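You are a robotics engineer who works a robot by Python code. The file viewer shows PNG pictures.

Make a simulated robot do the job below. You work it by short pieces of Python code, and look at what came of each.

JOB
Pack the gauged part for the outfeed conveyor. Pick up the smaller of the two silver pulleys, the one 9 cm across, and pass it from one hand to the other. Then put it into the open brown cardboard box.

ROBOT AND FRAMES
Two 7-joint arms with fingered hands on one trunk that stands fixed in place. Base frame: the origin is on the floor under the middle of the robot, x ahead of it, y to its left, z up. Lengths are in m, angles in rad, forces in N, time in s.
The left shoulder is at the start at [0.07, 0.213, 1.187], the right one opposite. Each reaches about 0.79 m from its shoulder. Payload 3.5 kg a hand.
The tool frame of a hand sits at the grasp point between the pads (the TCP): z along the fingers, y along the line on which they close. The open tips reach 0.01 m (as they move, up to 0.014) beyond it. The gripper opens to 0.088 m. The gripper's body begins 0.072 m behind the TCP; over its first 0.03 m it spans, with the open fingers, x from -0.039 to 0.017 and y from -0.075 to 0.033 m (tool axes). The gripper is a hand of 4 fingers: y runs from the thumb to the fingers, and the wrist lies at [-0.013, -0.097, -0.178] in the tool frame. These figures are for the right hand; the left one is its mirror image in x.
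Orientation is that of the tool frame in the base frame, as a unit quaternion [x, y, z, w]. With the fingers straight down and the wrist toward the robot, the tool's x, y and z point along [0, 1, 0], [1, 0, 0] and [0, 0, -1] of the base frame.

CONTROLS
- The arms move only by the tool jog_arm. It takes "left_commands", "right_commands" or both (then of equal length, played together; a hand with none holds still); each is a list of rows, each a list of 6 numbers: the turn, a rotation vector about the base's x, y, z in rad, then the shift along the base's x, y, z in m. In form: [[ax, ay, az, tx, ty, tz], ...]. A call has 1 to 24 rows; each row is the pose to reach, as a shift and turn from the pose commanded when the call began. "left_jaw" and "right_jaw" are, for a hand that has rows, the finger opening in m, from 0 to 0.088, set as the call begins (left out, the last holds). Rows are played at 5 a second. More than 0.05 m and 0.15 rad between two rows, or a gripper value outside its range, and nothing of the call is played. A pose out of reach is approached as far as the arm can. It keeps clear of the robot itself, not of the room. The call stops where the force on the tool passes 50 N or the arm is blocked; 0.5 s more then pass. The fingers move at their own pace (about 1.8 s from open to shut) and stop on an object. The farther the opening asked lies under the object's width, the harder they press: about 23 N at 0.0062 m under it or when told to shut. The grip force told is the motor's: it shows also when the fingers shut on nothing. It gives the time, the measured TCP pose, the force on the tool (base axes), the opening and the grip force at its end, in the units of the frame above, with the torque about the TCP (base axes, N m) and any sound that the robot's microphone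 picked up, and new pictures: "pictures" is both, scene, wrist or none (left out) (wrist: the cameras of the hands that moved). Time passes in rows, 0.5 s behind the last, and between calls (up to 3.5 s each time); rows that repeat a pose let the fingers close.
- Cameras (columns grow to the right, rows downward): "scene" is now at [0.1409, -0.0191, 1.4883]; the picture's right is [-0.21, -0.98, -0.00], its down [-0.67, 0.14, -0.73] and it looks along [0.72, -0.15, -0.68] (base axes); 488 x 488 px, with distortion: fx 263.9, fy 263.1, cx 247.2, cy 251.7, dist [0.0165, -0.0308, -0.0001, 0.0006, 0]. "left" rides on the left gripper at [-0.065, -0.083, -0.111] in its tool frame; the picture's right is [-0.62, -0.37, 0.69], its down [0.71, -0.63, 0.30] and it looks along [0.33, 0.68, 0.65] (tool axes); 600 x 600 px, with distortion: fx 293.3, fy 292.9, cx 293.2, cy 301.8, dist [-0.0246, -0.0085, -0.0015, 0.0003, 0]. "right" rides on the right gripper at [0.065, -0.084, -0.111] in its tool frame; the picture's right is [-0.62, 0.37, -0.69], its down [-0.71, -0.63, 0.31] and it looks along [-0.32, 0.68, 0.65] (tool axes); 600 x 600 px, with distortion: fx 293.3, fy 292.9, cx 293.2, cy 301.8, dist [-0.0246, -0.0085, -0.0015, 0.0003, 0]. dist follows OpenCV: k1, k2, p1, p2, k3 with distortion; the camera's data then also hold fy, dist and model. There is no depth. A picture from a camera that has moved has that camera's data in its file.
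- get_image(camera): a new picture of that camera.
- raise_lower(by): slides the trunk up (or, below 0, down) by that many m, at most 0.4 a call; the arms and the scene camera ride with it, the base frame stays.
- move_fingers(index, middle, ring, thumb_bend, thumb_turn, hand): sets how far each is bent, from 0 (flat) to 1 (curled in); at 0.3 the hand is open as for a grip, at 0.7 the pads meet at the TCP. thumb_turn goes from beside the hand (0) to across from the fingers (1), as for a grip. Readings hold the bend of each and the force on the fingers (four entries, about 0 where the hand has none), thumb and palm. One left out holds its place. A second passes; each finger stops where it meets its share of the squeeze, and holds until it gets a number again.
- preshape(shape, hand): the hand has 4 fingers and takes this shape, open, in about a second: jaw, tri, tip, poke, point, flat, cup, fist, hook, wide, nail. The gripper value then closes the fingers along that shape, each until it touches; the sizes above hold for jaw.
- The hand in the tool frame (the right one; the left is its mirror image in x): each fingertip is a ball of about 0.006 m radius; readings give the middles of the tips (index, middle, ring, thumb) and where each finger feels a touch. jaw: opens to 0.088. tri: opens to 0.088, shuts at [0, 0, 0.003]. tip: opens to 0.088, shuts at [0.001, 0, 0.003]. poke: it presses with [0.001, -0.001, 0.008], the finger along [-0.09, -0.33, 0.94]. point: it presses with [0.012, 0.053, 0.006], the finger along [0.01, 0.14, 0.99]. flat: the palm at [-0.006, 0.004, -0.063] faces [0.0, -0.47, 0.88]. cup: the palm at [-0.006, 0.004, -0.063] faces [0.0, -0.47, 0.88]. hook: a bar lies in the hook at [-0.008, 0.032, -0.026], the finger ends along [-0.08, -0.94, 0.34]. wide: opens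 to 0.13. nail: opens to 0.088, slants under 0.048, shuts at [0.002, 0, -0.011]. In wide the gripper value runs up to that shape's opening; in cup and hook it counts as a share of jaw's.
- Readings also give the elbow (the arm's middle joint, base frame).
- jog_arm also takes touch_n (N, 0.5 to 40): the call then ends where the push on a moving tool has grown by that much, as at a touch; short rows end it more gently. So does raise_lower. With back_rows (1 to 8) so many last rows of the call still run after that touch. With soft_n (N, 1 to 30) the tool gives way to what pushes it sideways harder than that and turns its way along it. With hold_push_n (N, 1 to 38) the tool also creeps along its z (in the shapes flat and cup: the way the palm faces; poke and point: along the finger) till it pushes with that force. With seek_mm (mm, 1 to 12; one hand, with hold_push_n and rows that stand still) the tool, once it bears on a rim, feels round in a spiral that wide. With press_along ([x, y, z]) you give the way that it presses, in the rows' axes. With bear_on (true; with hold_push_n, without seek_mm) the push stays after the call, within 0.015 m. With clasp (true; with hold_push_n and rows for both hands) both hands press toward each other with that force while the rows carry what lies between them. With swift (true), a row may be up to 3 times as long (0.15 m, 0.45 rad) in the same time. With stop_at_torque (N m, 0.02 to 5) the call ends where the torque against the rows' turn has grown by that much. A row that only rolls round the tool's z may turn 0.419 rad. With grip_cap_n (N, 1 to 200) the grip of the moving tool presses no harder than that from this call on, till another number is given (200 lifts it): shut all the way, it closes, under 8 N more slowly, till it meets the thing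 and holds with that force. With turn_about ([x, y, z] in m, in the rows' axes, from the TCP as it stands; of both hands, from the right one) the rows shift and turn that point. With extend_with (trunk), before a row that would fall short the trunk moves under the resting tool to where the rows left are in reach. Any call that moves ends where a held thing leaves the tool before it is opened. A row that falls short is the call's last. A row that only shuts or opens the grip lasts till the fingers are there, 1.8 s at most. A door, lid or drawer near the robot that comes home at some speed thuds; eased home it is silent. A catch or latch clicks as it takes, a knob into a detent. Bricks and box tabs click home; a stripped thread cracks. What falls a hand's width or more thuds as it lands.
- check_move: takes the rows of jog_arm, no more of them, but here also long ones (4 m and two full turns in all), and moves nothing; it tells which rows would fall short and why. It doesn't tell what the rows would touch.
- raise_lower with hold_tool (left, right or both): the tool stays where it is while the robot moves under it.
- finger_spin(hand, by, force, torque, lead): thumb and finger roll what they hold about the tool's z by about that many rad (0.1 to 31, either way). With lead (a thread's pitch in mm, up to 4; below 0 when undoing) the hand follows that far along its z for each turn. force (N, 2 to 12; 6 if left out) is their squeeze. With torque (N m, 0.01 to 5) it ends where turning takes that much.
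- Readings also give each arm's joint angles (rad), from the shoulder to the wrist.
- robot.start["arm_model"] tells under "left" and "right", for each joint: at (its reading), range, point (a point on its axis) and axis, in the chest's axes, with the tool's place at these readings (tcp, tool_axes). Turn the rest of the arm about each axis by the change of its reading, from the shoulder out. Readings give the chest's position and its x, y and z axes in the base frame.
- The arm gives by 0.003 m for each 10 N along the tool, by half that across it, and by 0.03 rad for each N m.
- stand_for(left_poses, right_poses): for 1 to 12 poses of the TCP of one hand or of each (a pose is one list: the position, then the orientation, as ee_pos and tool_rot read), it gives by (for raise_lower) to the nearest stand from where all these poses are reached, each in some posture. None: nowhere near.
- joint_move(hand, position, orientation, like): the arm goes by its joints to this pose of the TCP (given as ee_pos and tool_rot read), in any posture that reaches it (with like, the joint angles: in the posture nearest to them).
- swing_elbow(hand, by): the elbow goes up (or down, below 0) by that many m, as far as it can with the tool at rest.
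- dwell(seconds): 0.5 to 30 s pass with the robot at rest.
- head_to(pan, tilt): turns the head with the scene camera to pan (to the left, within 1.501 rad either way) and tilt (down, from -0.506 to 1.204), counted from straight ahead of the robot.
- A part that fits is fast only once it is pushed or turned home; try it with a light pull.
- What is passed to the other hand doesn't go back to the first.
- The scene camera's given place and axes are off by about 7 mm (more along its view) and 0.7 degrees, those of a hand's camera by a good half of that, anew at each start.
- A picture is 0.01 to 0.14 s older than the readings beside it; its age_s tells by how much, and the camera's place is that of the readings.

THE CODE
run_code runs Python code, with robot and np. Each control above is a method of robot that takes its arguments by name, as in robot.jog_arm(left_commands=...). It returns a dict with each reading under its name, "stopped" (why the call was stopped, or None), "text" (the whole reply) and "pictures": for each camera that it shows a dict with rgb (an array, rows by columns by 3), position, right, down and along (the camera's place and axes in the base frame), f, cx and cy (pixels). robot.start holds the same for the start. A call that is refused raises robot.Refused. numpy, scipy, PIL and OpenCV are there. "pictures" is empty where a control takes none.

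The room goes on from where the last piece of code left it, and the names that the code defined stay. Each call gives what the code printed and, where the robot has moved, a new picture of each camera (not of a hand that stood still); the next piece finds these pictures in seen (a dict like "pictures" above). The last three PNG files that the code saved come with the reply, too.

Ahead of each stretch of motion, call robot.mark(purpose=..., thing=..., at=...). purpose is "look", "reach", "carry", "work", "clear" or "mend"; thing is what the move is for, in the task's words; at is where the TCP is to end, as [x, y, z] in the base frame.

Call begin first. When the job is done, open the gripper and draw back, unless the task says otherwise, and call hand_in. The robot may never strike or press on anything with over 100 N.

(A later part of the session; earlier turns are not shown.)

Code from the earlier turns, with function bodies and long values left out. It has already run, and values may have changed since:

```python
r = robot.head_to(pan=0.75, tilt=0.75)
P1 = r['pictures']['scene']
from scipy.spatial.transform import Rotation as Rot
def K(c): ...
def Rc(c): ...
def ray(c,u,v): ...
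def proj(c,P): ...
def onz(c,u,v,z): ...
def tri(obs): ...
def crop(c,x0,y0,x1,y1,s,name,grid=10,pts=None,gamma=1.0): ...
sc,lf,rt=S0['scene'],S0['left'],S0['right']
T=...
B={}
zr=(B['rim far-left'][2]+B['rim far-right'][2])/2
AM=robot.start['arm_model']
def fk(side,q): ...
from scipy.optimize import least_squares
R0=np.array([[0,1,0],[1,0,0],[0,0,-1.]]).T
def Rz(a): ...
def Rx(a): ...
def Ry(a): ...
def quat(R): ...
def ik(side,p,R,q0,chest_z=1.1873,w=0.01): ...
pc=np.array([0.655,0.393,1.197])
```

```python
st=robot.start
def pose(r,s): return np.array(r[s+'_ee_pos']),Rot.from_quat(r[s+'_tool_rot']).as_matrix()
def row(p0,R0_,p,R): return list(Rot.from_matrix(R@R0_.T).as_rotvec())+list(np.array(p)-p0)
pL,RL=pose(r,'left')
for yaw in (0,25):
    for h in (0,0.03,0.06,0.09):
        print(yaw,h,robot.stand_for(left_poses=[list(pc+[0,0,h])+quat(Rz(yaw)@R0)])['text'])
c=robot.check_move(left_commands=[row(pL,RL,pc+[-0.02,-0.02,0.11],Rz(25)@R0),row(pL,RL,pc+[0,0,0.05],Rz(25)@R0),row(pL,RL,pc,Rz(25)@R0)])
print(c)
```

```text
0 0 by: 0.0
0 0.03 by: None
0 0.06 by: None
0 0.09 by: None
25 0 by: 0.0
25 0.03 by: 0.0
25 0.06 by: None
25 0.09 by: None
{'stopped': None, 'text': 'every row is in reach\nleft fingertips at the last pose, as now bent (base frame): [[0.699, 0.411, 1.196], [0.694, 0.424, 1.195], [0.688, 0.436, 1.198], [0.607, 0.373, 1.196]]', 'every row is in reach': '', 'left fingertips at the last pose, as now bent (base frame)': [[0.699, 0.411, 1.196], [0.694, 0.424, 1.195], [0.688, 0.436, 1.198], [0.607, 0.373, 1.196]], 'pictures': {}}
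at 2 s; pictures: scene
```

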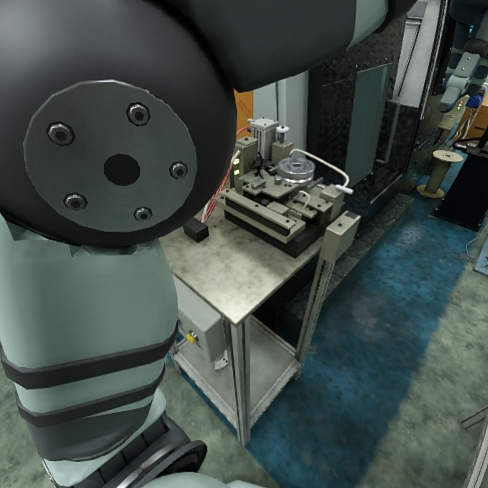

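```python
print('base corner',tri([(P1,295,257),(sc,61,307),(lf,383,456)]))
zt=tri([(P1,295,257),(sc,61,307),(lf,383,456)])[0][2]
print('table corner',onz(P1,236,324,zt),onz(sc,37,432,zt),'edge left',onz(P1,172,272,zt))
for side in ('left','right'):
    print(side,np.array(AM[side]['range']).round(2).tolist())
def frame(z,y):
    z=np.array(z,float);z/=np.linalg.norm(z);y=np.array(y,float);y-=z*(y@z);y/=np.linalg.norm(y)
    return np.array([np.cross(y,z),y,z]).T
def ang(A,B): return np.degrees(np.linalg.norm(Rot.from_matrix(A@B.T).as_rotvec()))
rng=np.random.default_rng(0)
def allik(side,p,R,n=6):
    lo,hi=np.array(AM[side]['range']).T; out=[]
    for i in range(n):
        q0=(lo+hi)/2+rng.normal(size=7)*0.5
        q,e,er,m=ik(side,p,R,q0,w=0.003)
        if e<0.002 and er<0.01: out.append((round(m,2),q.round(2),(fk(side,q)[2][3]+[0,0,1.187]).round(2)))
    return sorted(out,key=lambda t:-t[0])
H=np.array([0.45,0,1.25])
for side,z in (('left',[0,-1,0]),('right',[0,1,0])):
    for a in (-135,-90,-45,0,45,90,135):
        y=[np.cos(np.radians(a)),0,np.sin(np.radians(a))]
        R=frame(z,y); o=allik(side,H,R)
        print(side,a,round(ang(R,R0)),len(o),o[:1])
```

```text
base corner (array([0.51985754, 0.28302493, 1.0542557 ]), [0.002354411737348196, 0.004387970761177646, 0.0052502124573036825])
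table corner [0.29986964 0.25761221 1.0542557 ] [0.29255866 0.25230035 1.0542557 ] edge left [0.29656187 0.45478533 1.0542557 ]
left [[-1.15, 2.97], [-0.4, 2.57], [-2.57, 2.57], [0.03, 2.51], [-1.47, 1.47], [-2.01, 2.01], [-3.0, 3.0]]
right [[-1.15, 2.97], [-0.4, 2.57], [-2.57, 2.57], [0.03, 2.51], [-1.47, 1.47], [-2.01, 2.01], [-3.0, 3.0]]
left -135 149 6 [(np.float64(0.75), array([ 2.03,  0.65,  1.49,  1.52,  0.59, -1.26,  2.23]), array([0.29, 0.37, 1.3 ]))]
left -90 120 6 [(np.float64(0.69), array([ 2.15,  0.77,  1.51,  1.82,  0.72, -0.75,  1.66]), array([0.26, 0.4 , 1.31]))]
left -45 98 6 [(np.float64(0.36), array([ 2.08,  0.93,  1.59,  2.16,  0.64, -0.12,  1.16]), array([0.24, 0.43, 1.29]))]
left 0 90 6 [(np.float64(0.19), array([ 2.19,  0.98,  1.07,  2.33, -0.11,  0.35,  0.28]), array([0.23, 0.44, 1.28]))]
left 45 98 5 [(np.float64(0.35), array([ 2.02,  0.78,  0.74,  2.17, -1.03,  0.16, -0.75]), array([0.28, 0.41, 1.27]))]
left 90 120 3 [(np.float64(0.66), array([ 1.4 ,  0.79,  1.52,  1.85, -0.78, -0.51, -1.38]), array([0.29, 0.4 , 1.15]))]
left 135 149 3 [(np.float64(0.0), array([ 1.69,  0.51,  1.09,  1.34, -1.47, -0.85, -1.43]), array([0.34, 0.34, 1.21]))]
right -135 149 4 [(np.float64(0.53), array([ 2.12,  0.67,  1.29,  1.55,  0.22, -1.28,  2.47]), array([ 0.28, -0.37,  1.31]))]
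right -90 120 5 [(np.float64(0.69), array([ 2.16,  0.78,  1.5 ,  1.82,  0.71, -0.76,  1.67]), array([ 0.26, -0.4 ,  1.31]))]
right -45 98 6 [(np.float64(0.36), array([ 1.84,  0.91,  1.91,  2.15,  0.83, -0.09,  1.11]), array([ 0.26, -0.43,  1.25]))]
right 0 90 6 [(np.float64(0.19), array([ 2.39,  0.9 ,  0.8 ,  2.33, -0.28,  0.35,  0.31]), array([ 0.22, -0.43,  1.32]))]
right 45 98 3 [(np.float64(0.33), array([ 2.1 ,  0.71,  0.62,  2.16, -1.14,  0.18, -0.72]), array([ 0.28, -0.39,  1.29]))]
right 90 120 1 [(np.float64(0.36), array([ 1.66,  0.73,  1.11,  1.81, -1.11, -0.42, -1.27]), array([ 0.3 , -0.39,  1.2 ]))]
right 135 149 1 [(np.float64(0.0), array([ 1.69,  0.51,  1.1 ,  1.34, -1.47, -0.85, -1.43]), array([ 0.34, -0.33,  1.21]))]
at 2 s; pictures: none, as the robot has not moved
```

```python
from scipy.spatial.transform import Slerp
cmd={'left':(np.array(st['left_ee_pos']),R0.copy()),'right':(np.array(st['right_ee_pos']),R0.copy())}
for s in cmd: cmd[s]=(cmd[s][0],pose(st,s)[1])
def ease(n):
    t=np.arange(1,n+1)/n; return 0.5-0.5*np.cos(np.pi*t)
def bez(P,t):
    P=[np.array(p,float) for p in P]
    while len(P)>1: P=[a*(1-t)+b*t for a,b in zip(P[:-1],P[1:])]
    return P[0]
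def path(side,p,R,n,via=(),ts=None):
    p0,Ra=cmd[side]; rv=Rot.from_matrix(R@Ra.T).as_rotvec()
    return [list(rv*t)+list(bez([p0,*via,p],t)-p0) for t in (ease(n) if ts is None else ts)]
def steps(rows):
    a=np.vstack([np.zeros(6),rows]); R=Rot.from_rotvec(a[:,:3])
    return np.linalg.norm(np.diff(a[:,3:],axis=0),axis=1).max().round(4),(R[1:]*R[:-1].inv()).magnitude().max().round(3)
def jog(L=None,R=None,**k):
    kw=dict(k)
    if L is not None: kw['left_commands']=[[float(x) for x in w] for w in L]
    if R is not None: kw['right_commands']=[[float(x) for x in w] for w in R]
    r=robot.jog_arm(**kw)
    for s,rows in(('left',L),('right',R)):
        if rows is None: continue
        if r['stopped']: cmd[s]=pose(r,s)
        else: cmd[s]=(cmd[s][0]+np.array(rows[-1][3:]),Rot.from_rotvec(rows[-1][:3]).as_matrix()@cmd[s][1])
    return r
hov=np.array([0.635,0.372,1.305]); Rg=Rz(25)@R0
rows=path('left',hov,Rg,13,via=[[0.57,0.29,1.39]])
print(steps(rows)); print(robot.check_move(left_commands=rows)['text'])
robot.mark(purpose="reach", thing="the smaller silver pulley", at=[0.655,0.393,1.197])
r=robot.preshape(shape='wide',hand='left'); print(r['left_fingertips'],r['left_width'],r['left_bend'])
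r=jog(L=rows,left_jaw=0.115,pictures='both'); print(r['text'])
L1=r['pictures']['left']; P2=r['pictures']['scene']; r1=r
```

```text
(np.float64(0.0395), np.float64(0.053))
every row is in reach
left fingertips at the last pose, as now bent (base frame): [[0.679, 0.39, 1.303], [0.674, 0.403, 1.302], [0.668, 0.415, 1.305], [0.587, 0.352, 1.304]]
[[-0.0048, 0.0688, -0.0112], [0.0086, 0.068, -0.0092], [0.0232, 0.0689, -0.0131], [0.0003, -0.0705, -0.0122]] 0.1261 [0.14, 0.17, 0.14, 0.0, 1.0]
t: 6.3
left_ee_pos: [0.6299, 0.3738, 1.3046]
left_tool_rot: [0.537, 0.843, 0.001, -0.003]
left_force: [-0.2, 0.3, 0.4]
left_wrist_torque: [-0.02, 0.0, -0.05]
left_width: 0.1148
left_grip_force: 0.0
left_shape: wide
left_bend: [0.2, 0.21, 0.19, 0.0, 1.0]
left_finger forces: [0.0, 0.1, 0.0, 0.1, 0.0, 0.0]
left_fingertips: [[-0.0046, 0.0633, -0.0057], [0.0092, 0.0642, -0.0046], [0.0232, 0.0644, -0.008], [-0.0006, -0.0642, -0.0066]]
left_joint angles: [2.447, 0.154, -0.028, 0.618, 0.637, -1.103, -0.391]
left_elbow: [0.2796, 0.26, 1.3918]
right_ee_pos: [0.4734, -0.3233, 1.3716]
right_tool_rot: [0.708, 0.706, -0.001, -0.001]
right_force: [-1.0, 1.4, -0.2]
right_wrist_torque: [0.0, -0.01, -0.03]
right_width: 0.0879
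right_grip_force: 0.0
right_shape: jaw
right_bend: [0.3, 0.3, 0.3, 0.3, 0.97]
right_finger forces: [0.0, 0.0, 0.1, 0.0, 0.1, 0.1]
right_fingertips: [[0.0048, 0.0487, 0.0024], [-0.0087, 0.0507, 0.0029], [-0.023, 0.0503, 0.0001], [0.0001, -0.0506, 0.0014]]
right_joint angles: [2.967, -0.01, -0.74, 1.222, -1.073, -0.967, 0.44]
right_elbow: [0.1402, -0.2295, 1.4734]
left joints allow a turn about the tool's z of: [0.698, -0.524]
trunk travel left (down, up): [-0.75, 0.09]
chest position: [0.0041, -0.0004, 1.1873]
chest axes: [[1.0, 0.0, -0.0028], [0.0, 1.0, -0.0001], [0.0028, 0.0001, 1.0]]
head pan, tilt: [0.749, 0.749]
at 6 s; pictures: scene, left
```

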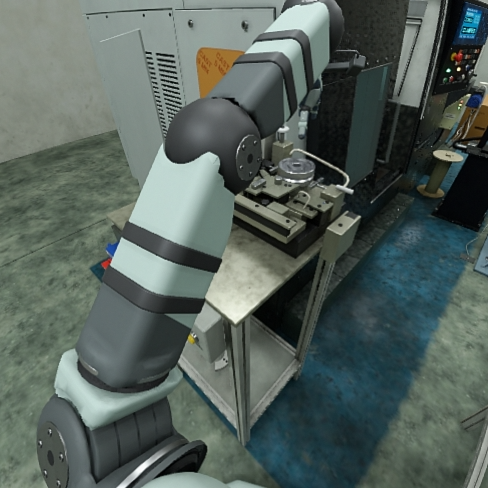

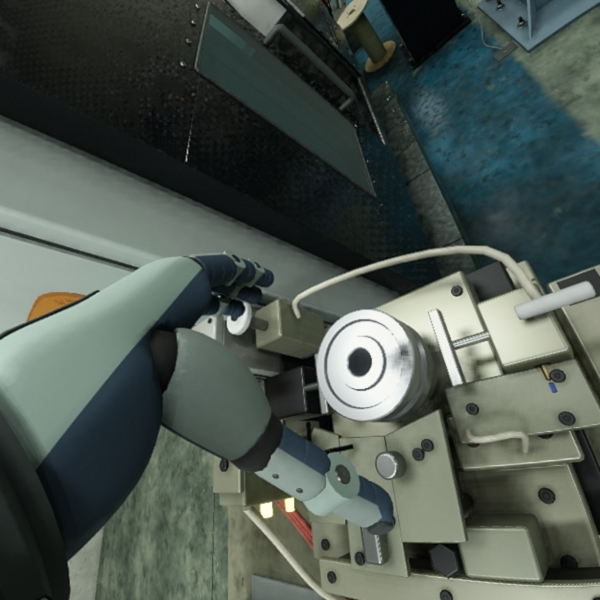

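```python
L1=seen['left']; P2=seen['scene']
print({a:b for a,b in L1.items() if a!='rgb'})
crop(L1,290,280,490,490,5,'a.png')
crop(L1,250,220,600,600,2.7,'b.png',grid=20)
crop(P2,250,90,360,210,8,'c.png')
```

```text
{'position': array([0.5842, 0.2779, 1.4155]), 'right': array([-0.0743, -0.7134, -0.6967]), 'down': array([-0.8736,  0.3835, -0.2994]), 'along': array([ 0.4808,  0.5865, -0.6518]), 'f': 293.3, 'cx': 293.2, 'cy': 301.8, 'fy': 292.9, 'dist': array([-0.0246, -0.0085, -0.0015,  0.0003,  0.    ]), 'model': 'radial', 'age_s': 0.051}
at 6 s; pictures: a.png, b.png, c.png
```

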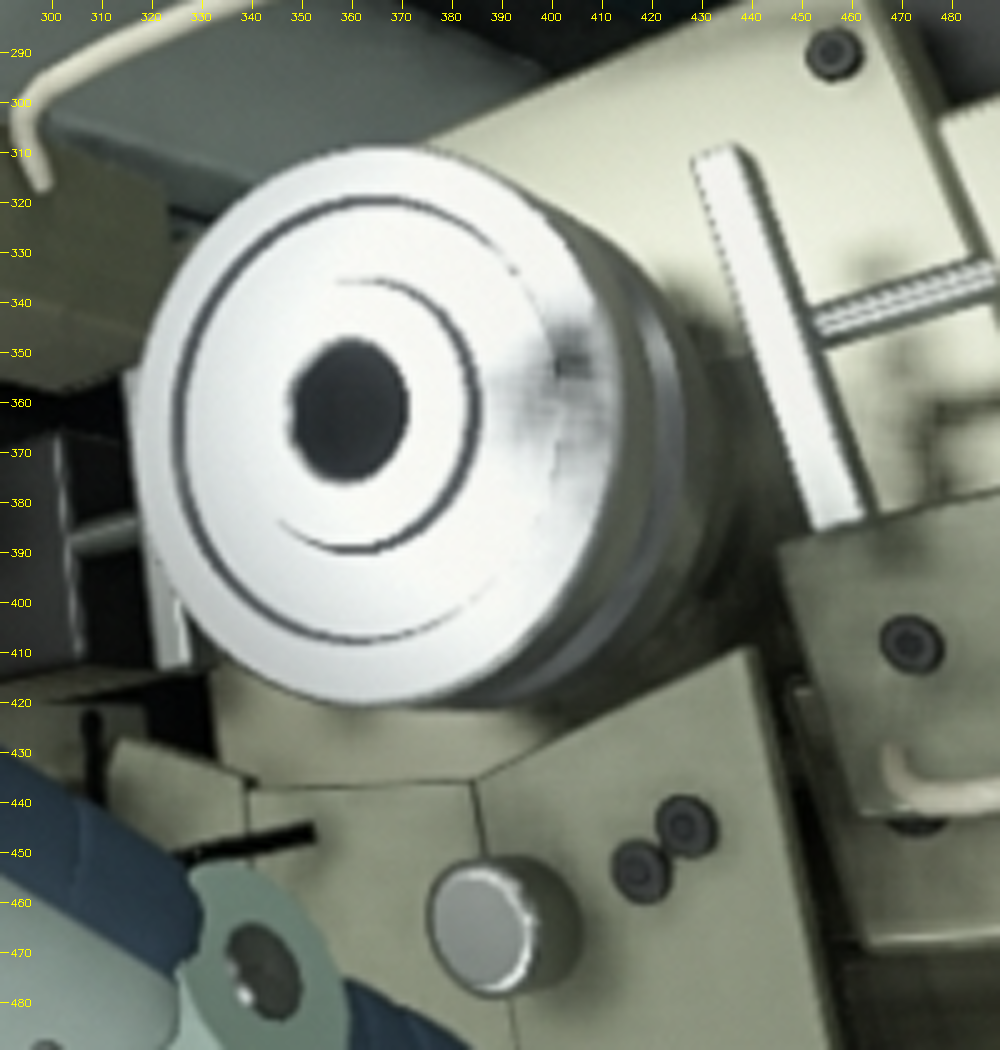

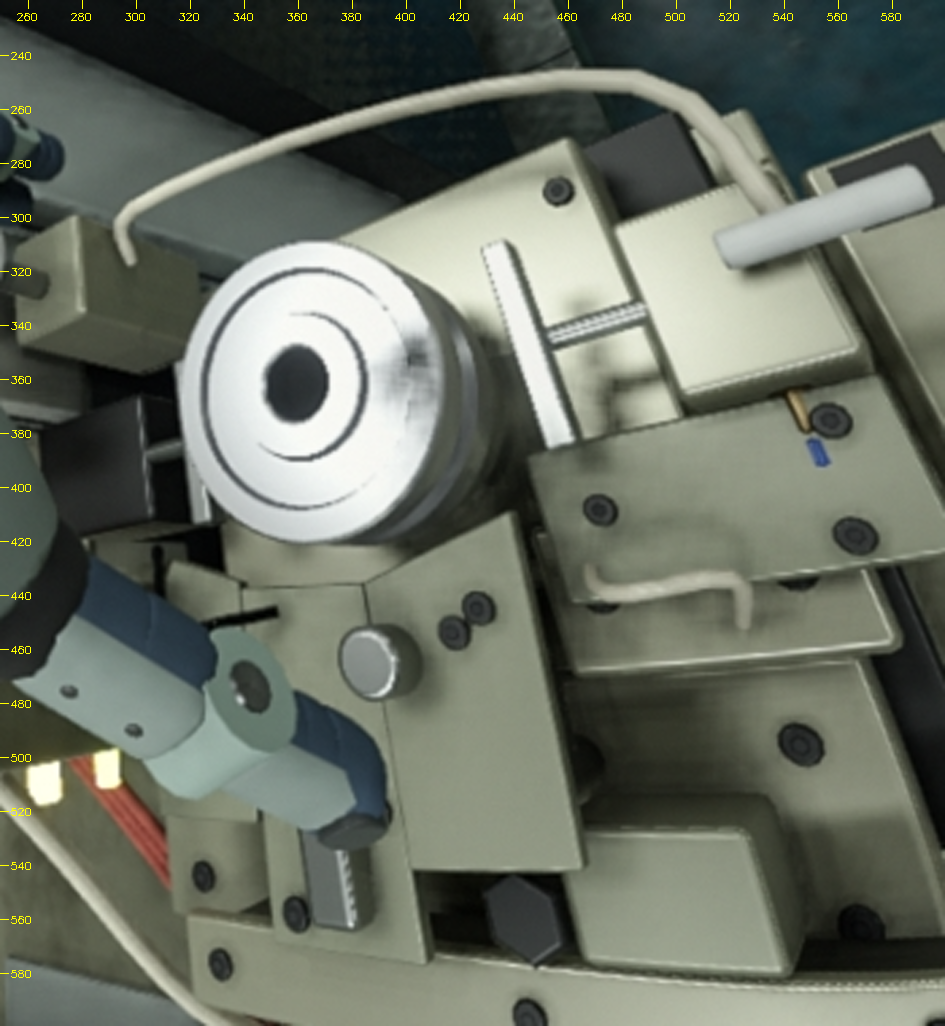

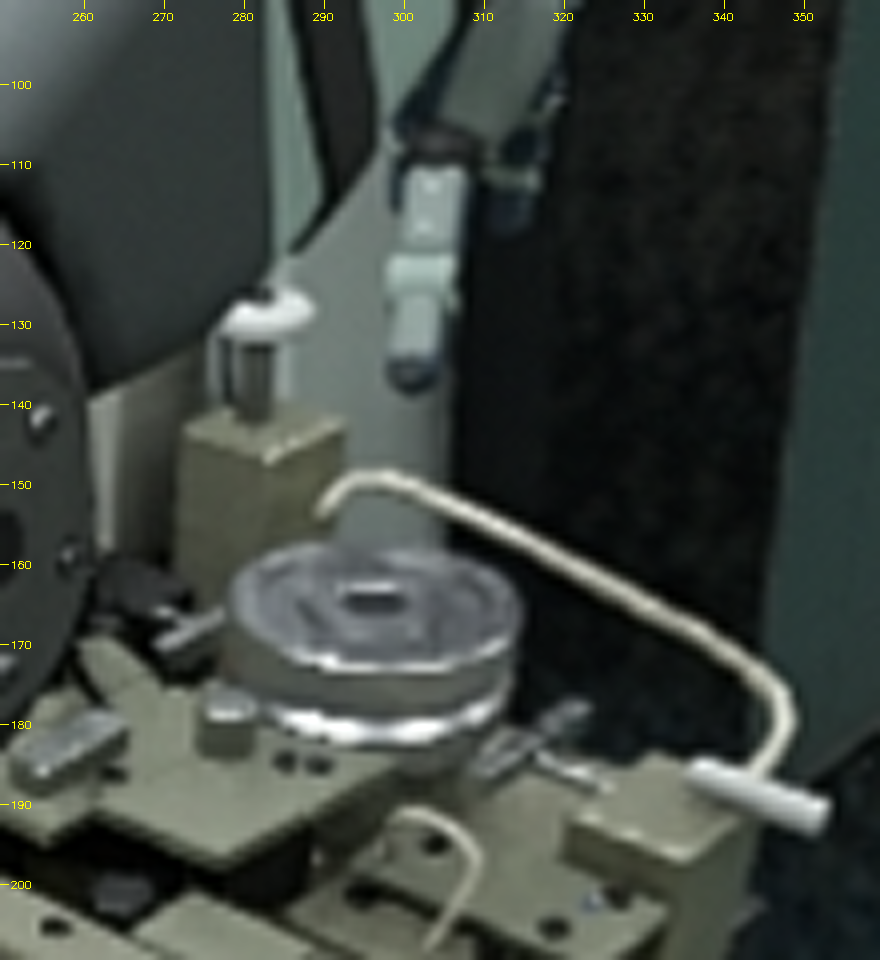

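```python
OBS={
'hole box':[('s',P1,339.6,224.3),('s',sc,83.2,246.7),('l',lf,346.7,380.5)],
'bolt bar1':[('s',P1,287.2,220.7),('s',sc,12.6,280),('l',lf,342.8,484.5)],
'bolt bar2':[('s',P1,256.3,205.3),('l',lf,302.5,514.5),('l',L1,445,595.5)],
'bolt bar3':[('s',P1,227,190.4),('l',lf,264,542.3),('l',L1,331.3,576.7)],
'bolt p1':[('s',P1,318.7,205.2),('s',sc,43.3,242.6),('l',lf,319.7,413.7),('l',L1,566.3,417.8)],
'bolt p2':[('s',P1,326.3,201.4),('s',sc,50.2,234),('l',lf,315,397.8),('l',L1,557.2,375.3)],
'bolt p3':[('s',P1,303.6,195),('s',sc,18.7,241),('l',L1,471.8,408.3)],
'post top':[('s',P1,245.8,138.6),('l',lf,192.5,494.5)],
'hex top':[('s',P1,277.7,177.3),('l',lf,264.5,461.5),('l',L1,385.5,465)],
'bolt plate':[('s',P1,246.7,186.3),('l',lf,266.7,516),('l',L1,359.3,558)],
'b1':[('s',P1,285.2,184.7),('l',L1,417.7,453.8)],
'b2':[('s',P1,289.2,185.2),('l',L1,426.8,444.8)],
'far bolt':[('l',lf,288.5,371),('l',L1,456.2,290.2)],
'pulley hole':[('s',P1,296,164.6),('l',L1,359.3,361.5)],
'green':[('s',sc,291.2,213.6),('l',lf,503.3,111),('r',rt,244.3,261.2)],
'lamp':[('s',sc,292,170),('l',lf,455.3,51.7),('r',rt,298,228.3)],
'rimFL':[('s',sc,408.3,278),('r',rt,194.5,453.5)],
'rimFR':[('s',sc,459.7,269.3),('r',rt,257.5,500)],
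'floorFR':[('s',sc,442.5,292.7),('r',rt,227.5,493.5)],
'flap':[('s',sc,394,292.5),('r',rt,171.5,448.5)],
}
def adj(c,d):
    R=Rc(c); c2=dict(c); R2=R@Rot.from_rotvec(d[3:]).as_matrix()
    c2['position']=np.array(c['position'])+R@d[:3]; c2['right'],c2['down'],c2['along']=R2.T; return c2
def bundle(OBS,known=()):
    names=list(OBS); X0=np.concatenate([tri([o[1:] for o in OBS[k]])[0] for k in names])
    idx={'s':0,'l':6,'r':12}
    sig=np.r_[[.005,.005,.008],[np.radians(.6)]*3,[.003,.003,.004],[np.radians(.35)]*3,[.003,.003,.004],[np.radians(.35)]*3]
    def f(x):
        res=[x[:18]/sig]
        for i,k in enumerate(names):
            for t,c,u,v in OBS[k]:
                res.append((proj(adj(c,x[idx[t]:idx[t]+6]),x[18+3*i:21+3*i])[0]-[u,v])/0.7)
        for t,c,P,u,v,sg in known:
            res.append((proj(adj(c,x[idx[t]:idx[t]+6]),P)[0]-[u,v])/sg)
        return np.concatenate(res)
    s=least_squares(f,np.r_[np.zeros(18),X0],loss='soft_l1')
    D={t:s.x[i:i+6] for t,i in idx.items()}
    return D,{k:s.x[18+3*i:21+3*i] for i,k in enumerate(names)},s
pL,RL=pose(r1,'left'); tips=np.array(r1['left_fingertips'])@RL.T+pL
print('tips in scene',proj(P2,tips).round(1),'in left',proj(L1,tips).round(1))
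D,X,s=bundle(OBS,[('s',P2,tips[3],301,135.7,1.0)])
for t in D: print(t,(D[t][:3]*1000).round(1),np.degrees(D[t][3:]).round(2))
for k in X: print(k,X[k].round(4))
print('rms',np.sqrt(np.mean(s.fun[18:]**2))*.7)
L1a=adj(L1,D['l']);P1a=adj(P1,D['s'])
print('tips adj in left',proj(L1a,tips).round(1))
edge=[(366,308.5),(346,313),(330,326),(320,346),(316.7,366),(319,388),(328,406),(343,416.5),(362,420.3),(382,416),(398,403),(409,386),(414.3,362),(411,340),(401,323),(385,311.5)]
def fitc(c,edge,z):
    P=np.array([onz(c,u,v,z) for u,v in edge])[:,:2]
    a=np.linalg.lstsq(np.c_[2*P,np.ones(len(P))],(P**2).sum(1),rcond=None)[0]; rr=np.sqrt(a[2]+a[:2]@a[:2])
    return a[:2],rr,np.std(np.linalg.norm(P-a[:2],axis=1))
for z in (1.2,1.205,1.21,1.215): print(z,fitc(L1a,edge,z))
```

```text
tips in scene [[310.7 113.5]
 [304.6 113.3]
 [298.6 111.1]
 [299.3 131.7]] in left [[263.8 278.8]
 [252.4 294. ]
 [236.4 307.3]
 [363.5 493.6]]
s [-0.8 -2.  -4.7] [ 0.29 -0.41  0.04]
l [-1.4  0.3  3. ] [-0.06  0.17  0.14]
r [ 2.2  2.7 -2.4] [-0.2   0.26 -0.1 ]
hole box [0.6287 0.2453 1.1171]
bolt bar1 [0.4959 0.3048 1.1697]
bolt bar2 [0.4959 0.3903 1.1693]
bolt bar3 [0.4955 0.4842 1.1704]
bolt p1 [0.5927 0.2897 1.1673]
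bolt p2 [0.6177 0.2847 1.1676]
bolt p3 [0.6078 0.3399 1.1671]
post top [0.5873 0.5074 1.2628]
hex top [0.5776 0.3967 1.2036]
bolt plate [0.5174 0.4396 1.1898]
b1 [0.5824 0.3777 1.1902]
b2 [0.5875 0.3699 1.1897]
far bolt [0.7083 0.325  1.1451]
pulley hole [0.6522 0.3992 1.2087]
green [ 0.9705 -0.3658  0.8868]
lamp [ 1.0971 -0.3959  1.0114]
rimFL [ 0.4899 -0.4918  0.9992]
rimFR [ 0.4906 -0.648   0.9952]
floorFR [ 0.4879 -0.6447  0.9035]
flap [ 0.4862 -0.4722  0.9511]
rms 0.16200559795540956
tips adj in left [[264.6 277.6]
 [253.  293.1]
 [236.8 306.6]
 [369.2 497.4]]
1.2 (array([0.65540721, 0.40464589]), np.float64(0.0470597700240485), np.float64(0.0006009268862304299))
1.205 (array([0.65377557, 0.40175765]), np.float64(0.04596241872389605), np.float64(0.0005869143251922449))
1.21 (array([0.65214393, 0.39886941]), np.float64(0.044865067423738164), np.float64(0.0005729017641540624))
1.215 (array([0.65051229, 0.39598116]), np.float64(0.043767716123579506), np.float64(0.0005588892031158965))
at 6 s; pictures: none, as the robot has not moved
```

```python
C=np.array([0.6524,0.3994]); ZT=1.209
def circ(cen,rr,z,n=72): 
    a=np.linspace(0,2*np.pi,n,endpoint=False); return np.c_[cen[0]+rr*np.cos(a),cen[1]+rr*np.sin(a),np.full(n,z)]
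pts=np.vstack([proj(L1a,circ(C,0.045,z,40)) for z in (ZT,ZT-0.01,ZT-0.02,ZT-0.03,ZT-0.04)])
crop(L1,360,300,460,430,8,'a.png',pts=pts,gamma=0.6)
crop(L1,360,300,460,430,8,'b.png',gamma=0.5)
pts=np.vstack([proj(P1a,circ(C,0.045,z,40)) for z in (ZT,ZT-0.01,ZT-0.02,ZT-0.03,ZT-0.04)])
crop(P1,265,145,330,200,14,'c.png',grid=5,pts=pts)
for nm,(u,v) in {'plate corner':(440,409),'notch':(384.5,435.5),'notch2':(339,437)}.items(): print(nm,onz(L1a,u,v,1.189).round(4))
print('anvil',tri([(P1a,321,177.5),(L1a,433,310)]),tri([(P1a,308.5,185.5),(L1a,457,384.5)]))
print('anvil2',tri([(P1a,269,170),(L1a,324,412)]))
print('cable end',tri([(P1a,289.3,153.7),(L1a,298.5,317)]))
# cable: match by epipolar search
cabL=np.array([(294,303),(300,296),(320,286),(350,274),(380,264),(420,254),(460,249),(485,250),(505,257),(525,277)])
cabS=np.array([(289.3,153.7),(292,150),(296,149),(302,151),(310,155),(320,160.5),(330,166),(340,172),(346,176),(347.8,180),(345,185.5)])
tt=np.linspace(0,len(cabS)-1,300); cs=np.c_[np.interp(tt,range(len(cabS)),cabS[:,0]),np.interp(tt,range(len(cabS)),cabS[:,1])]
for u,v in cabL:
    o=[tri([(L1a,u,v),(P1a,*w)]) for w in cs]; b=min(o,key=lambda t:t[1][0]); print((u,v),b[0].round(3),round(b[1][0],4),np.linalg.norm(b[0][:2]-C).round(3))
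```

```text
plate corner [0.6088 0.3546 1.189 ]
notch [0.597  0.4008 1.189 ]
notch2 [0.6006 0.4436 1.189 ]
anvil (array([0.68184039, 0.340621  , 1.18324648]), [0.0011359867789571788, 0.0011359867789570842]) (array([0.62286422, 0.33968772, 1.1857106 ]), [5.089582696627714e-05, 5.0895826965982264e-05])
anvil2 (array([0.62375583, 0.46016679, 1.18511871]), [0.00048064522203868635, 0.0004806452220386769])
cable end (array([0.72548369, 0.47234898, 1.19370494]), [5.8881554962161004e-05, 5.888155496223537e-05])
(np.int64(294), np.int64(303)) [0.74  0.47  1.201] 0.0 0.113
(np.int64(300), np.int64(296)) [0.742 0.458 1.204] 0.0001 0.107
(np.int64(320), np.int64(286)) [0.743 0.432 1.202] 0.0 0.096
(np.int64(350), np.int64(274)) [0.742 0.398 1.197] 0.0001 0.09
(np.int64(380), np.int64(264)) [0.739 0.368 1.193] 0.0001 0.092
(np.int64(420), np.int64(254)) [0.73  0.333 1.191] 0.0001 0.102
(np.int64(460), np.int64(249)) [0.718 0.304 1.192] 0.0001 0.115
(np.int64(485), np.int64(250)) [0.707 0.29  1.193] 0.0 0.122
(np.int64(505), np.int64(257)) [0.695 0.281 1.195] 0.0 0.126
(np.int64(525), np.int64(277)) [0.668 0.277 1.215] 0.0 0.124
at 6 s; pictures: a.png, b.png, c.png
```

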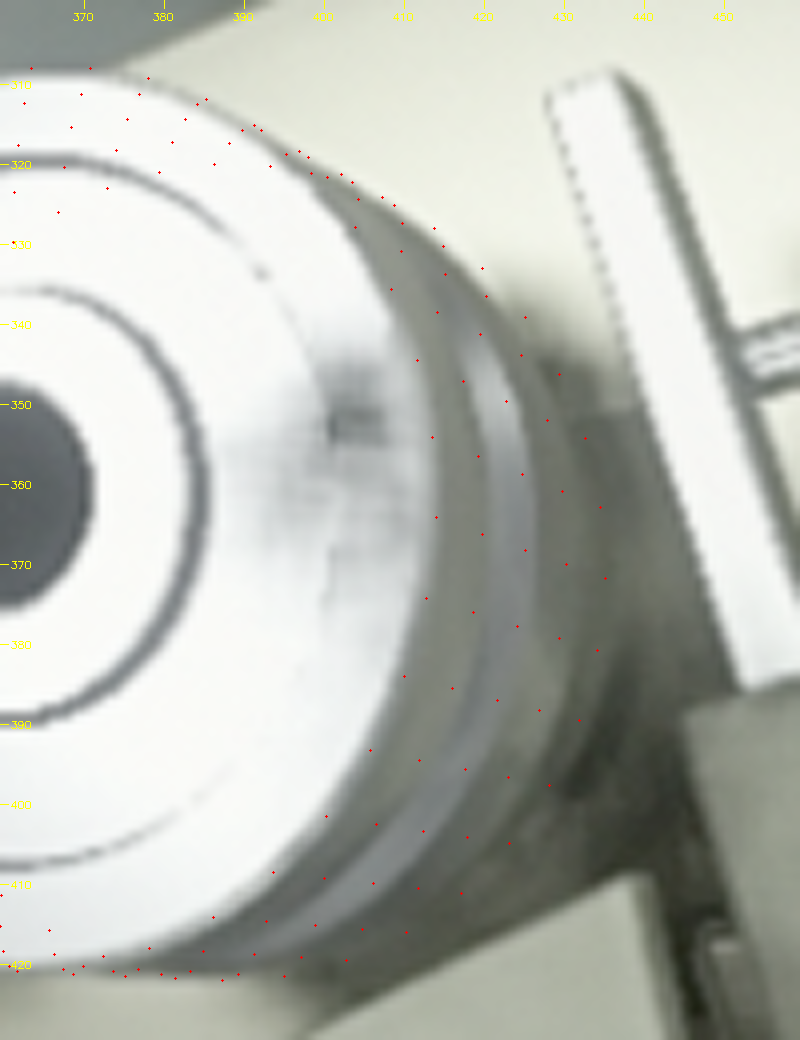

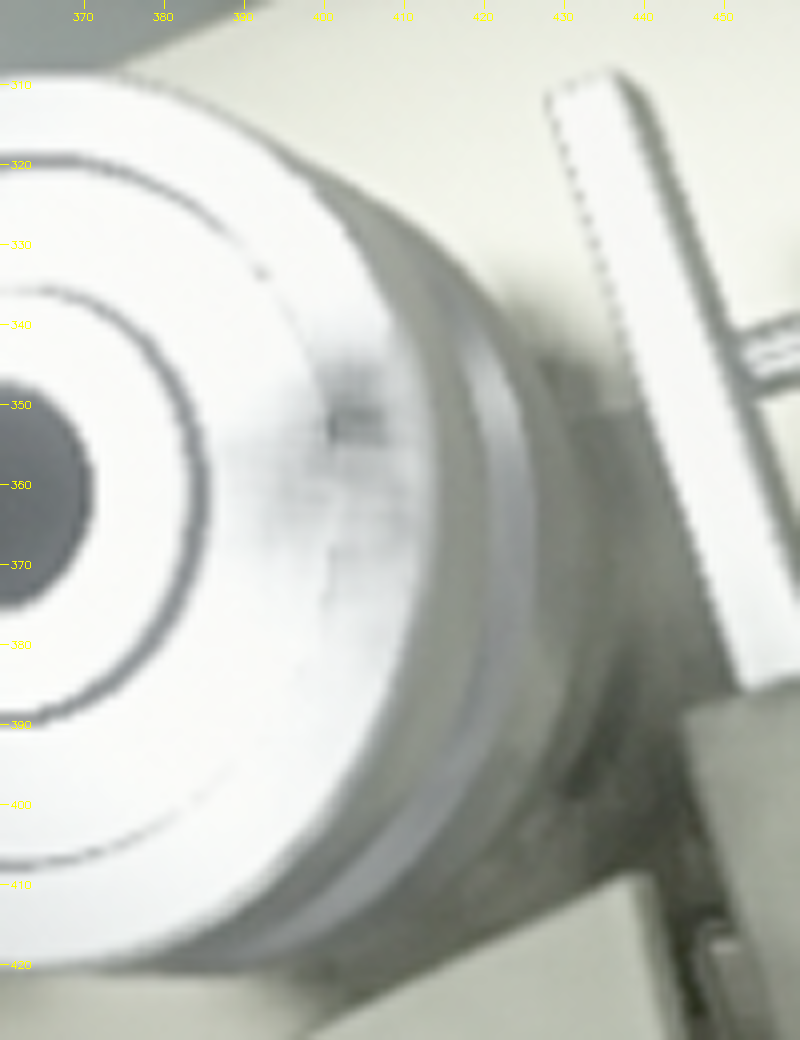

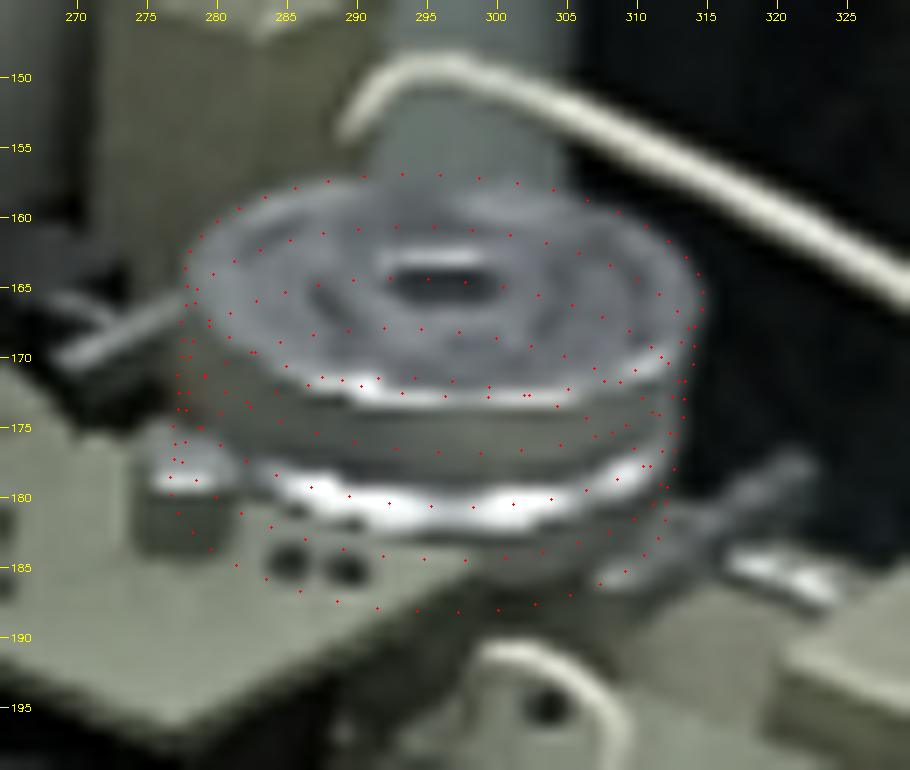

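```python
print(r1['pictures']['left']['position'], L1['position'])
yaw=22; Rg=Rz(yaw)@R0
G=np.r_[C,1.200]-0.0045*Rg[:,0]
pre=G+[0,0,0.032]
off=cmd['left'][0]-pose(r1,'left')[0]; print('cmd-meas',off)
rows=path('left',pre+off*0.5,Rg,6,via=[pre+off*0.5+[0,0,0.035]])
print(steps(rows),robot.check_move(left_commands=rows)['text'])
robot.mark(purpose="reach", thing="the smaller silver pulley", at=G.tolist())
r=jog(L=rows,left_jaw=0.112,pictures='both'); r2=r
print(r['text']); print('target',pre)
```

```text
[0.5842 0.2779 1.4155] [0.5842 0.2779 1.4155]
cmd-meas [ 0.0051 -0.0018  0.0004]
(np.float64(0.0208), np.float64(0.013)) every row is in reach
left fingertips at the last pose, as now bent (base frame): [[0.714, 0.415, 1.239], [0.71, 0.428, 1.238], [0.705, 0.441, 1.241], [0.595, 0.372, 1.239]]
t: 7.9
left_ee_pos: [0.6535, 0.3963, 1.2329]
left_tool_rot: [0.558, 0.83, 0.0, -0.003]
left_force: [-0.9, -0.9, -0.7]
left_wrist_torque: [-0.02, 0.0, 0.01]
left_width: 0.112
left_grip_force: 0.1
left_shape: wide
left_bend: [0.22, 0.22, 0.2, 0.0, 1.0]
left_finger forces: [0.0, 0.1, 0.1, 0.1, 0.0, 0.0]
left_fingertips: [[-0.0043, 0.0613, -0.0049], [0.0092, 0.0617, -0.0048], [0.0229, 0.0622, -0.0069], [0.0007, -0.0613, -0.0061]]
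left_joint angles: [2.4, 0.265, 0.084, 0.763, 0.588, -0.876, -0.414]
left_elbow: [0.2826, 0.2881, 1.378]
right_ee_pos: [0.4734, -0.323, 1.3717]
right_tool_rot: [0.708, 0.706, -0.001, -0.001]
right_force: [-0.8, 0.1, -0.3]
right_wrist_torque: [0.02, -0.03, 0.01]
right_width: 0.0879
right_grip_force: 0.1
right_shape: jaw
right_bend: [0.3, 0.3, 0.3, 0.3, 0.97]
right_finger forces: [0.0, 0.1, 0.0, 0.0, 0.1, 0.0]
right_fingertips: [[0.0048, 0.0487, 0.0024], [-0.0087, 0.0507, 0.0029], [-0.023, 0.0503, 0.0001], [0.0001, -0.0506, 0.0014]]
right_joint angles: [2.967, -0.012, -0.74, 1.222, -1.073, -0.967, 0.44]
right_elbow: [0.1402, -0.2295, 1.4734]
left joints allow a turn about the tool's z of: [0.698, -0.698]
trunk travel left (down, up): [-0.75, 0.09]
chest position: [0.0043, -0.0002, 1.1873]
chest axes: [[1.0, 0.0, -0.003], [0.0, 1.0, -0.0003], [0.003, 0.0003, 1.0]]
head pan, tilt: [0.749, 0.749]
target [0.65408573 0.39522767 1.232     ]
at 8 s; pictures: scene, left
```

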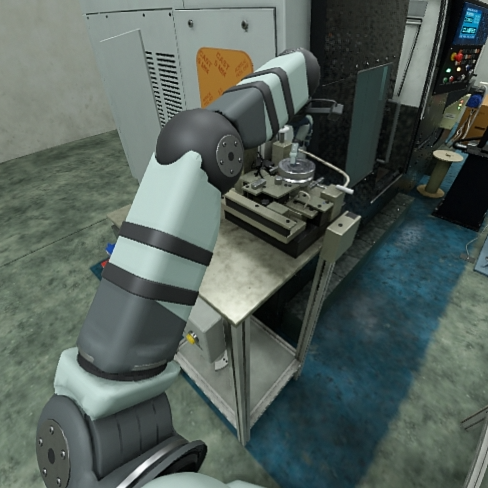

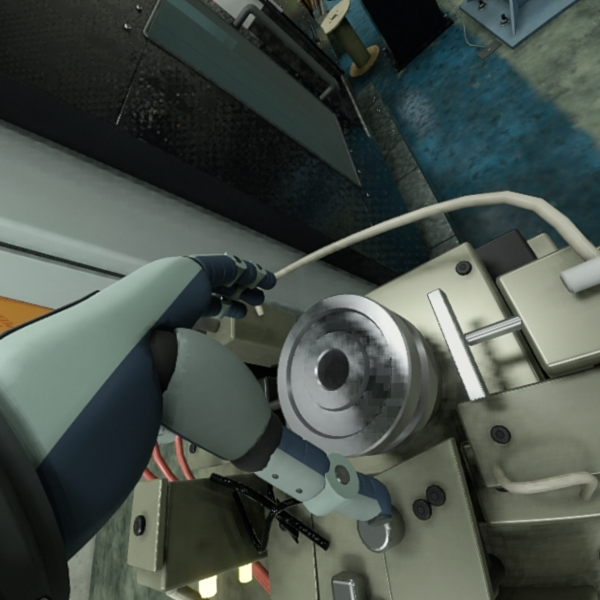

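```python
L2=seen['left'];P3=seen['scene']; L2a=adj(L2,D['l'])
p,R=pose(r2,'left'); tips=np.array(r2['left_fingertips'])@R.T+p
pts=np.vstack([proj(L2a,circ(C,0.045,z,40)) for z in (ZT,ZT-0.036)]+[proj(L2a,tips)]+[proj(L2a,[X[k] for k in('b1','b2','bolt p3','far bolt','hex top')])])
crop(L2,230,240,530,560,3.2,'a.png',pts=pts,gamma=0.8,grid=20)
crop(P3,260,110,340,200,10,'b.png',pts=proj(adj(P3,D['s']),tips))
```

```text
at 8 s; pictures: a.png, b.png
```

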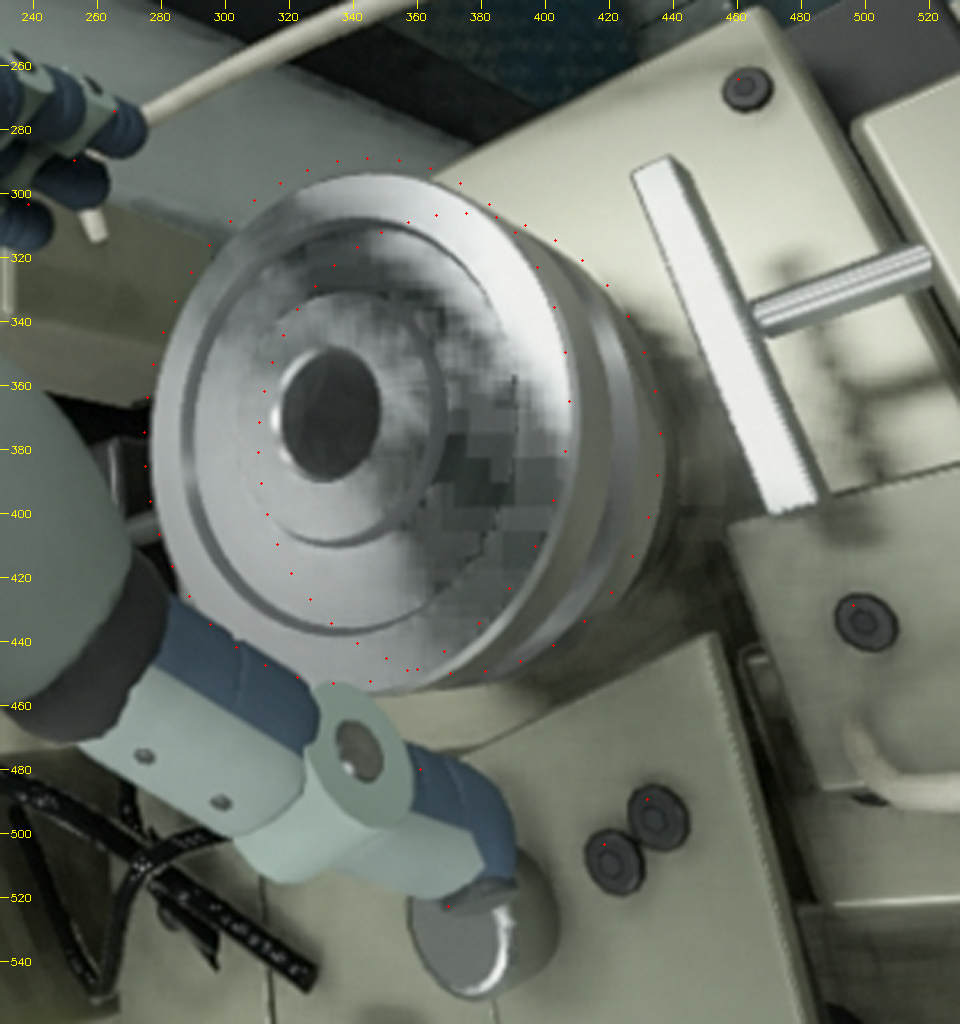

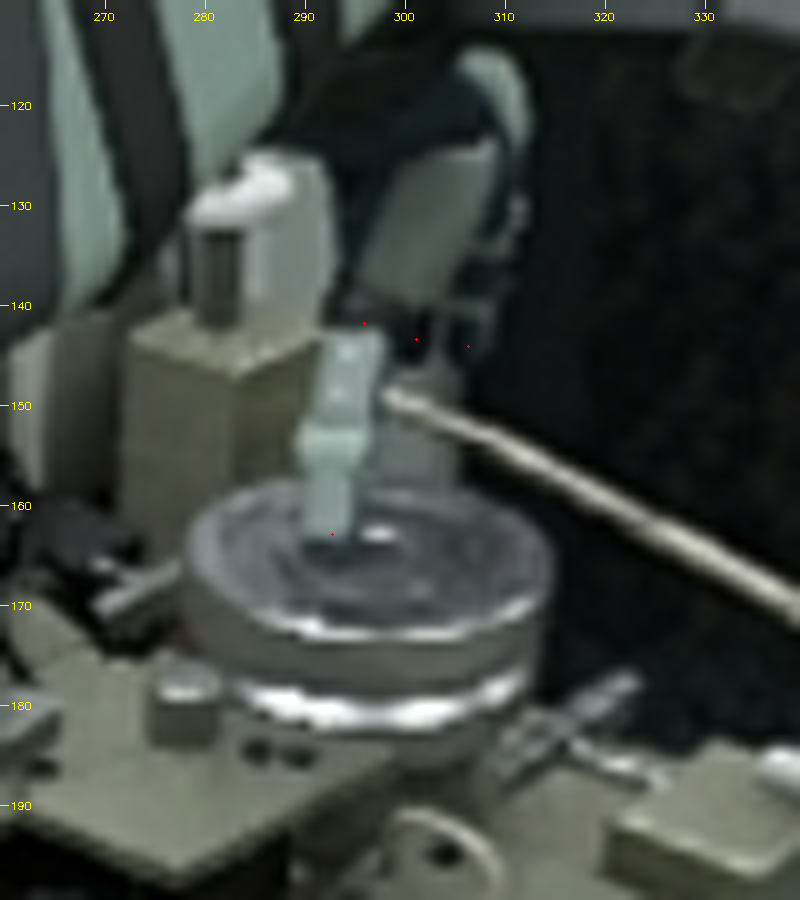

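```python
OBS['b1'].append(('l',L2,421.8,508.7)); OBS['b2'].append(('l',L2,435.3,495)); OBS['bolt p3'].append(('l',L2,500.3,433.8)); OBS['far bolt'].append(('l',L2,463,267)); OBS['pulley hole'].append(('l',L2,333,368.8))
OBS['anv1']=[('l',L1,427.8,311.3),('l',L2,427,293.5)]
OBS['anv2']=[('l',L1,452.3,385.5),('l',L2,470.5,400)]
OBS['pcorner']=[('l',L1,440,409),('l',L2,453.5,437.3)]
p1_,R1_=pose(r1,'left'); tips1=np.array(r1['left_fingertips'])@R1_.T+p1_
known=[('s',P2,tips1[3],301,135.5,1.0),('s',P3,tips[3],292.6,163.3,1.0),('l',L2,tips[0],267,279,2.5),('l',L2,tips[1],255,295.5,2.5),('l',L2,tips[2],238,309,2.5)]
D,X,s=bundle(OBS,known)
for t in D: print(t,(D[t][:3]*1000).round(1),np.degrees(D[t][3:]).round(2))
for k in X: print(k,X[k].round(4))
print('rms',np.sqrt(np.mean(s.fun[18:]**2))*.7, s.fun[-10:].round(1))
L1a=adj(L1,D['l']);L2a=adj(L2,D['l']);P1a=adj(P1,D['s'])
edge2=[(345,293.5),(322,298),(303,313),(287,337),(278,365),(277.5,390),(283,417),(352,456),(378,446),(398,422),(409,392),(410.5,362),(404,333),(388,309),(367,296)]
for z in (1.203,1.206,1.209,1.212): print(z,fitc(L1a,edge,z),fitc(L2a,edge2,z))
```

```text
s [ 0.4 -6.6 -4.8] [-0.11 -0.54 -0.06]
l [-4.7 -3.9  5.1] [-0.58  0.82  0.62]
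r [-0.2  2.4 -5.3] [-0.19 -0.23 -0.26]
hole box [0.6263 0.2444 1.1191]
bolt bar1 [0.4959 0.305  1.1709]
bolt bar2 [0.4963 0.3924 1.1694]
bolt bar3 [0.4962 0.487  1.1702]
bolt p1 [0.5938 0.2905 1.1667]
bolt p2 [0.6189 0.2855 1.1669]
bolt p3 [0.6079 0.3404 1.1677]
post top [0.5911 0.5119 1.2602]
hex top [0.5794 0.3993 1.2021]
bolt plate [0.5185 0.4423 1.1895]
b1 [0.5831 0.3788 1.1907]
b2 [0.588  0.371  1.1904]
far bolt [0.7098 0.3254 1.1416]
pulley hole [0.6541 0.4012 1.2064]
green [ 0.95   -0.3558  0.897 ]
lamp [ 1.074  -0.3848  1.0177]
rimFL [ 0.482  -0.4805  1.0118]
rimFR [ 0.4831 -0.6322  1.0077]
floorFR [ 0.48   -0.6289  0.9183]
flap [ 0.4781 -0.4615  0.9647]
anv1 [0.6888 0.3467 1.1715]
anv2 [0.6215 0.3391 1.2048]
pcorner [0.6091 0.3504 1.2058]
rms 0.4156693278027391 [ 0.4 -0.   0.5 -0.3 -0.1 -0.2 -0.3 -0.7  0.6 -0.6]
1.203 (array([0.65640625, 0.40388992]), np.float64(0.04634740957398011), np.float64(0.0006934342673962425)) (array([0.65487067, 0.40376359]), np.float64(0.04683506348376289), np.float64(0.00045157751036214875))
1.206 (array([0.6554794 , 0.40218926]), np.float64(0.045696715709731696), np.float64(0.0006836988058633467)) (array([0.65384646, 0.40174512]), np.float64(0.04584101111001537), np.float64(0.0004419929883670104))
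1.209 (array([0.65455255, 0.4004886 ]), np.float64(0.04504602184548026), np.float64(0.000673963344330478)) (array([0.65282225, 0.39972665]), np.float64(0.044846958736279655), np.float64(0.0004324084663718728))
1.212 (array([0.65362569, 0.39878795]), np.float64(0.04439532798123442), np.float64(0.0006642278827975693)) (array([0.65179804, 0.39770819]), np.float64(0.043852906362529954), np.float64(0.00042282394437672766))
at 8 s; pictures: none, as the robot has not moved
```

```python
C=np.array([0.6533,0.4003]); ZT=1.208
G=np.r_[C,1.1995]-0.0045*Rg[:,0]
d=G-pose(r2,'left')[0]; print(d)
rows=path('left',cmd['left'][0]+d,Rg,5)
r=jog(L=rows,touch_n=5); print(r['stopped'],r['left_ee_pos'],r['left_force'],r['left_finger forces'])
if not r['stopped']:
    r=jog(L=[[0]*6],left_jaw=0.06,pictures='both'); r3=r
    print(r['text'])
```

```text
[ 0.00148573 -0.00017233 -0.0334    ]
None [0.655, 0.3944, 1.1993] [0.6, -0.4, 0.0] [0.1, 0.1, 0.0, 0.0, 0.0, 0.1]
t: 11.2
left_ee_pos: [0.6547, 0.3957, 1.2014]
left_tool_rot: [0.558, 0.83, -0.001, -0.003]
left_force: [-0.3, -1.1, 2.8]
left_mean force: [-0.15, -0.42, 0.99]
left_wrist_torque: [-0.04, -0.04, 0.02]
left_width: 0.0831
left_grip_force: 22.6
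left_shape: wide
left_bend: [0.3, 0.31, 0.34, 0.3, 0.97]
left_finger forces: [15.8, 7.3, 3.8, 0.0, 27.2, 0.0]
left_fingertips: [[-0.005, 0.05, 0.0013], [0.0097, 0.0489, 0.0034], [0.0226, 0.0463, -0.0003], [0.0001, -0.0498, 0.0008]]
left_touch: [[-0.0056, 0.0455, -0.0076], [0.0088, 0.0455, 0.0026], [0.0217, 0.0421, -0.0003], [0.0, -0.0445, -0.0068]]
left_joint angles: [2.407, 0.304, 0.129, 0.883, 0.583, -0.752, -0.394]
left_elbow: [0.2827, 0.2973, 1.3736]
right_ee_pos: [0.4732, -0.3236, 1.3716]
right_tool_rot: [0.708, 0.706, 0.0, -0.001]
right_force: [0.3, 0.0, -0.2]
right_mean force: [0.2, 0.02, 0.02]
right_wrist_torque: [0.0, 0.02, 0.01]
right_width: 0.0879
right_grip_force: 0.0
right_shape: jaw
right_bend: [0.3, 0.3, 0.3, 0.3, 0.97]
right_finger forces: [0.0, 0.1, 0.0, 0.0, 0.1, 0.0]
right_fingertips: [[0.0048, 0.0487, 0.0024], [-0.0087, 0.0507, 0.0029], [-0.023, 0.0503, 0.0001], [0.0001, -0.0506, 0.0014]]
right_joint angles: [2.965, -0.01, -0.738, 1.22, -1.073, -0.967, 0.44]
right_elbow: [0.1435, -0.2282, 1.4736]
left joints allow a turn about the tool's z of: [0.873, -0.873]
trunk travel left (down, up): [-0.75, 0.09]
chest position: [0.003, -0.0003, 1.1865]
chest axes: [[1.0, 0.0, -0.0024], [0.0, 1.0, 0.0002], [0.0024, -0.0002, 1.0]]
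head pan, tilt: [0.749, 0.749]
at 11 s; pictures: scene, left
```

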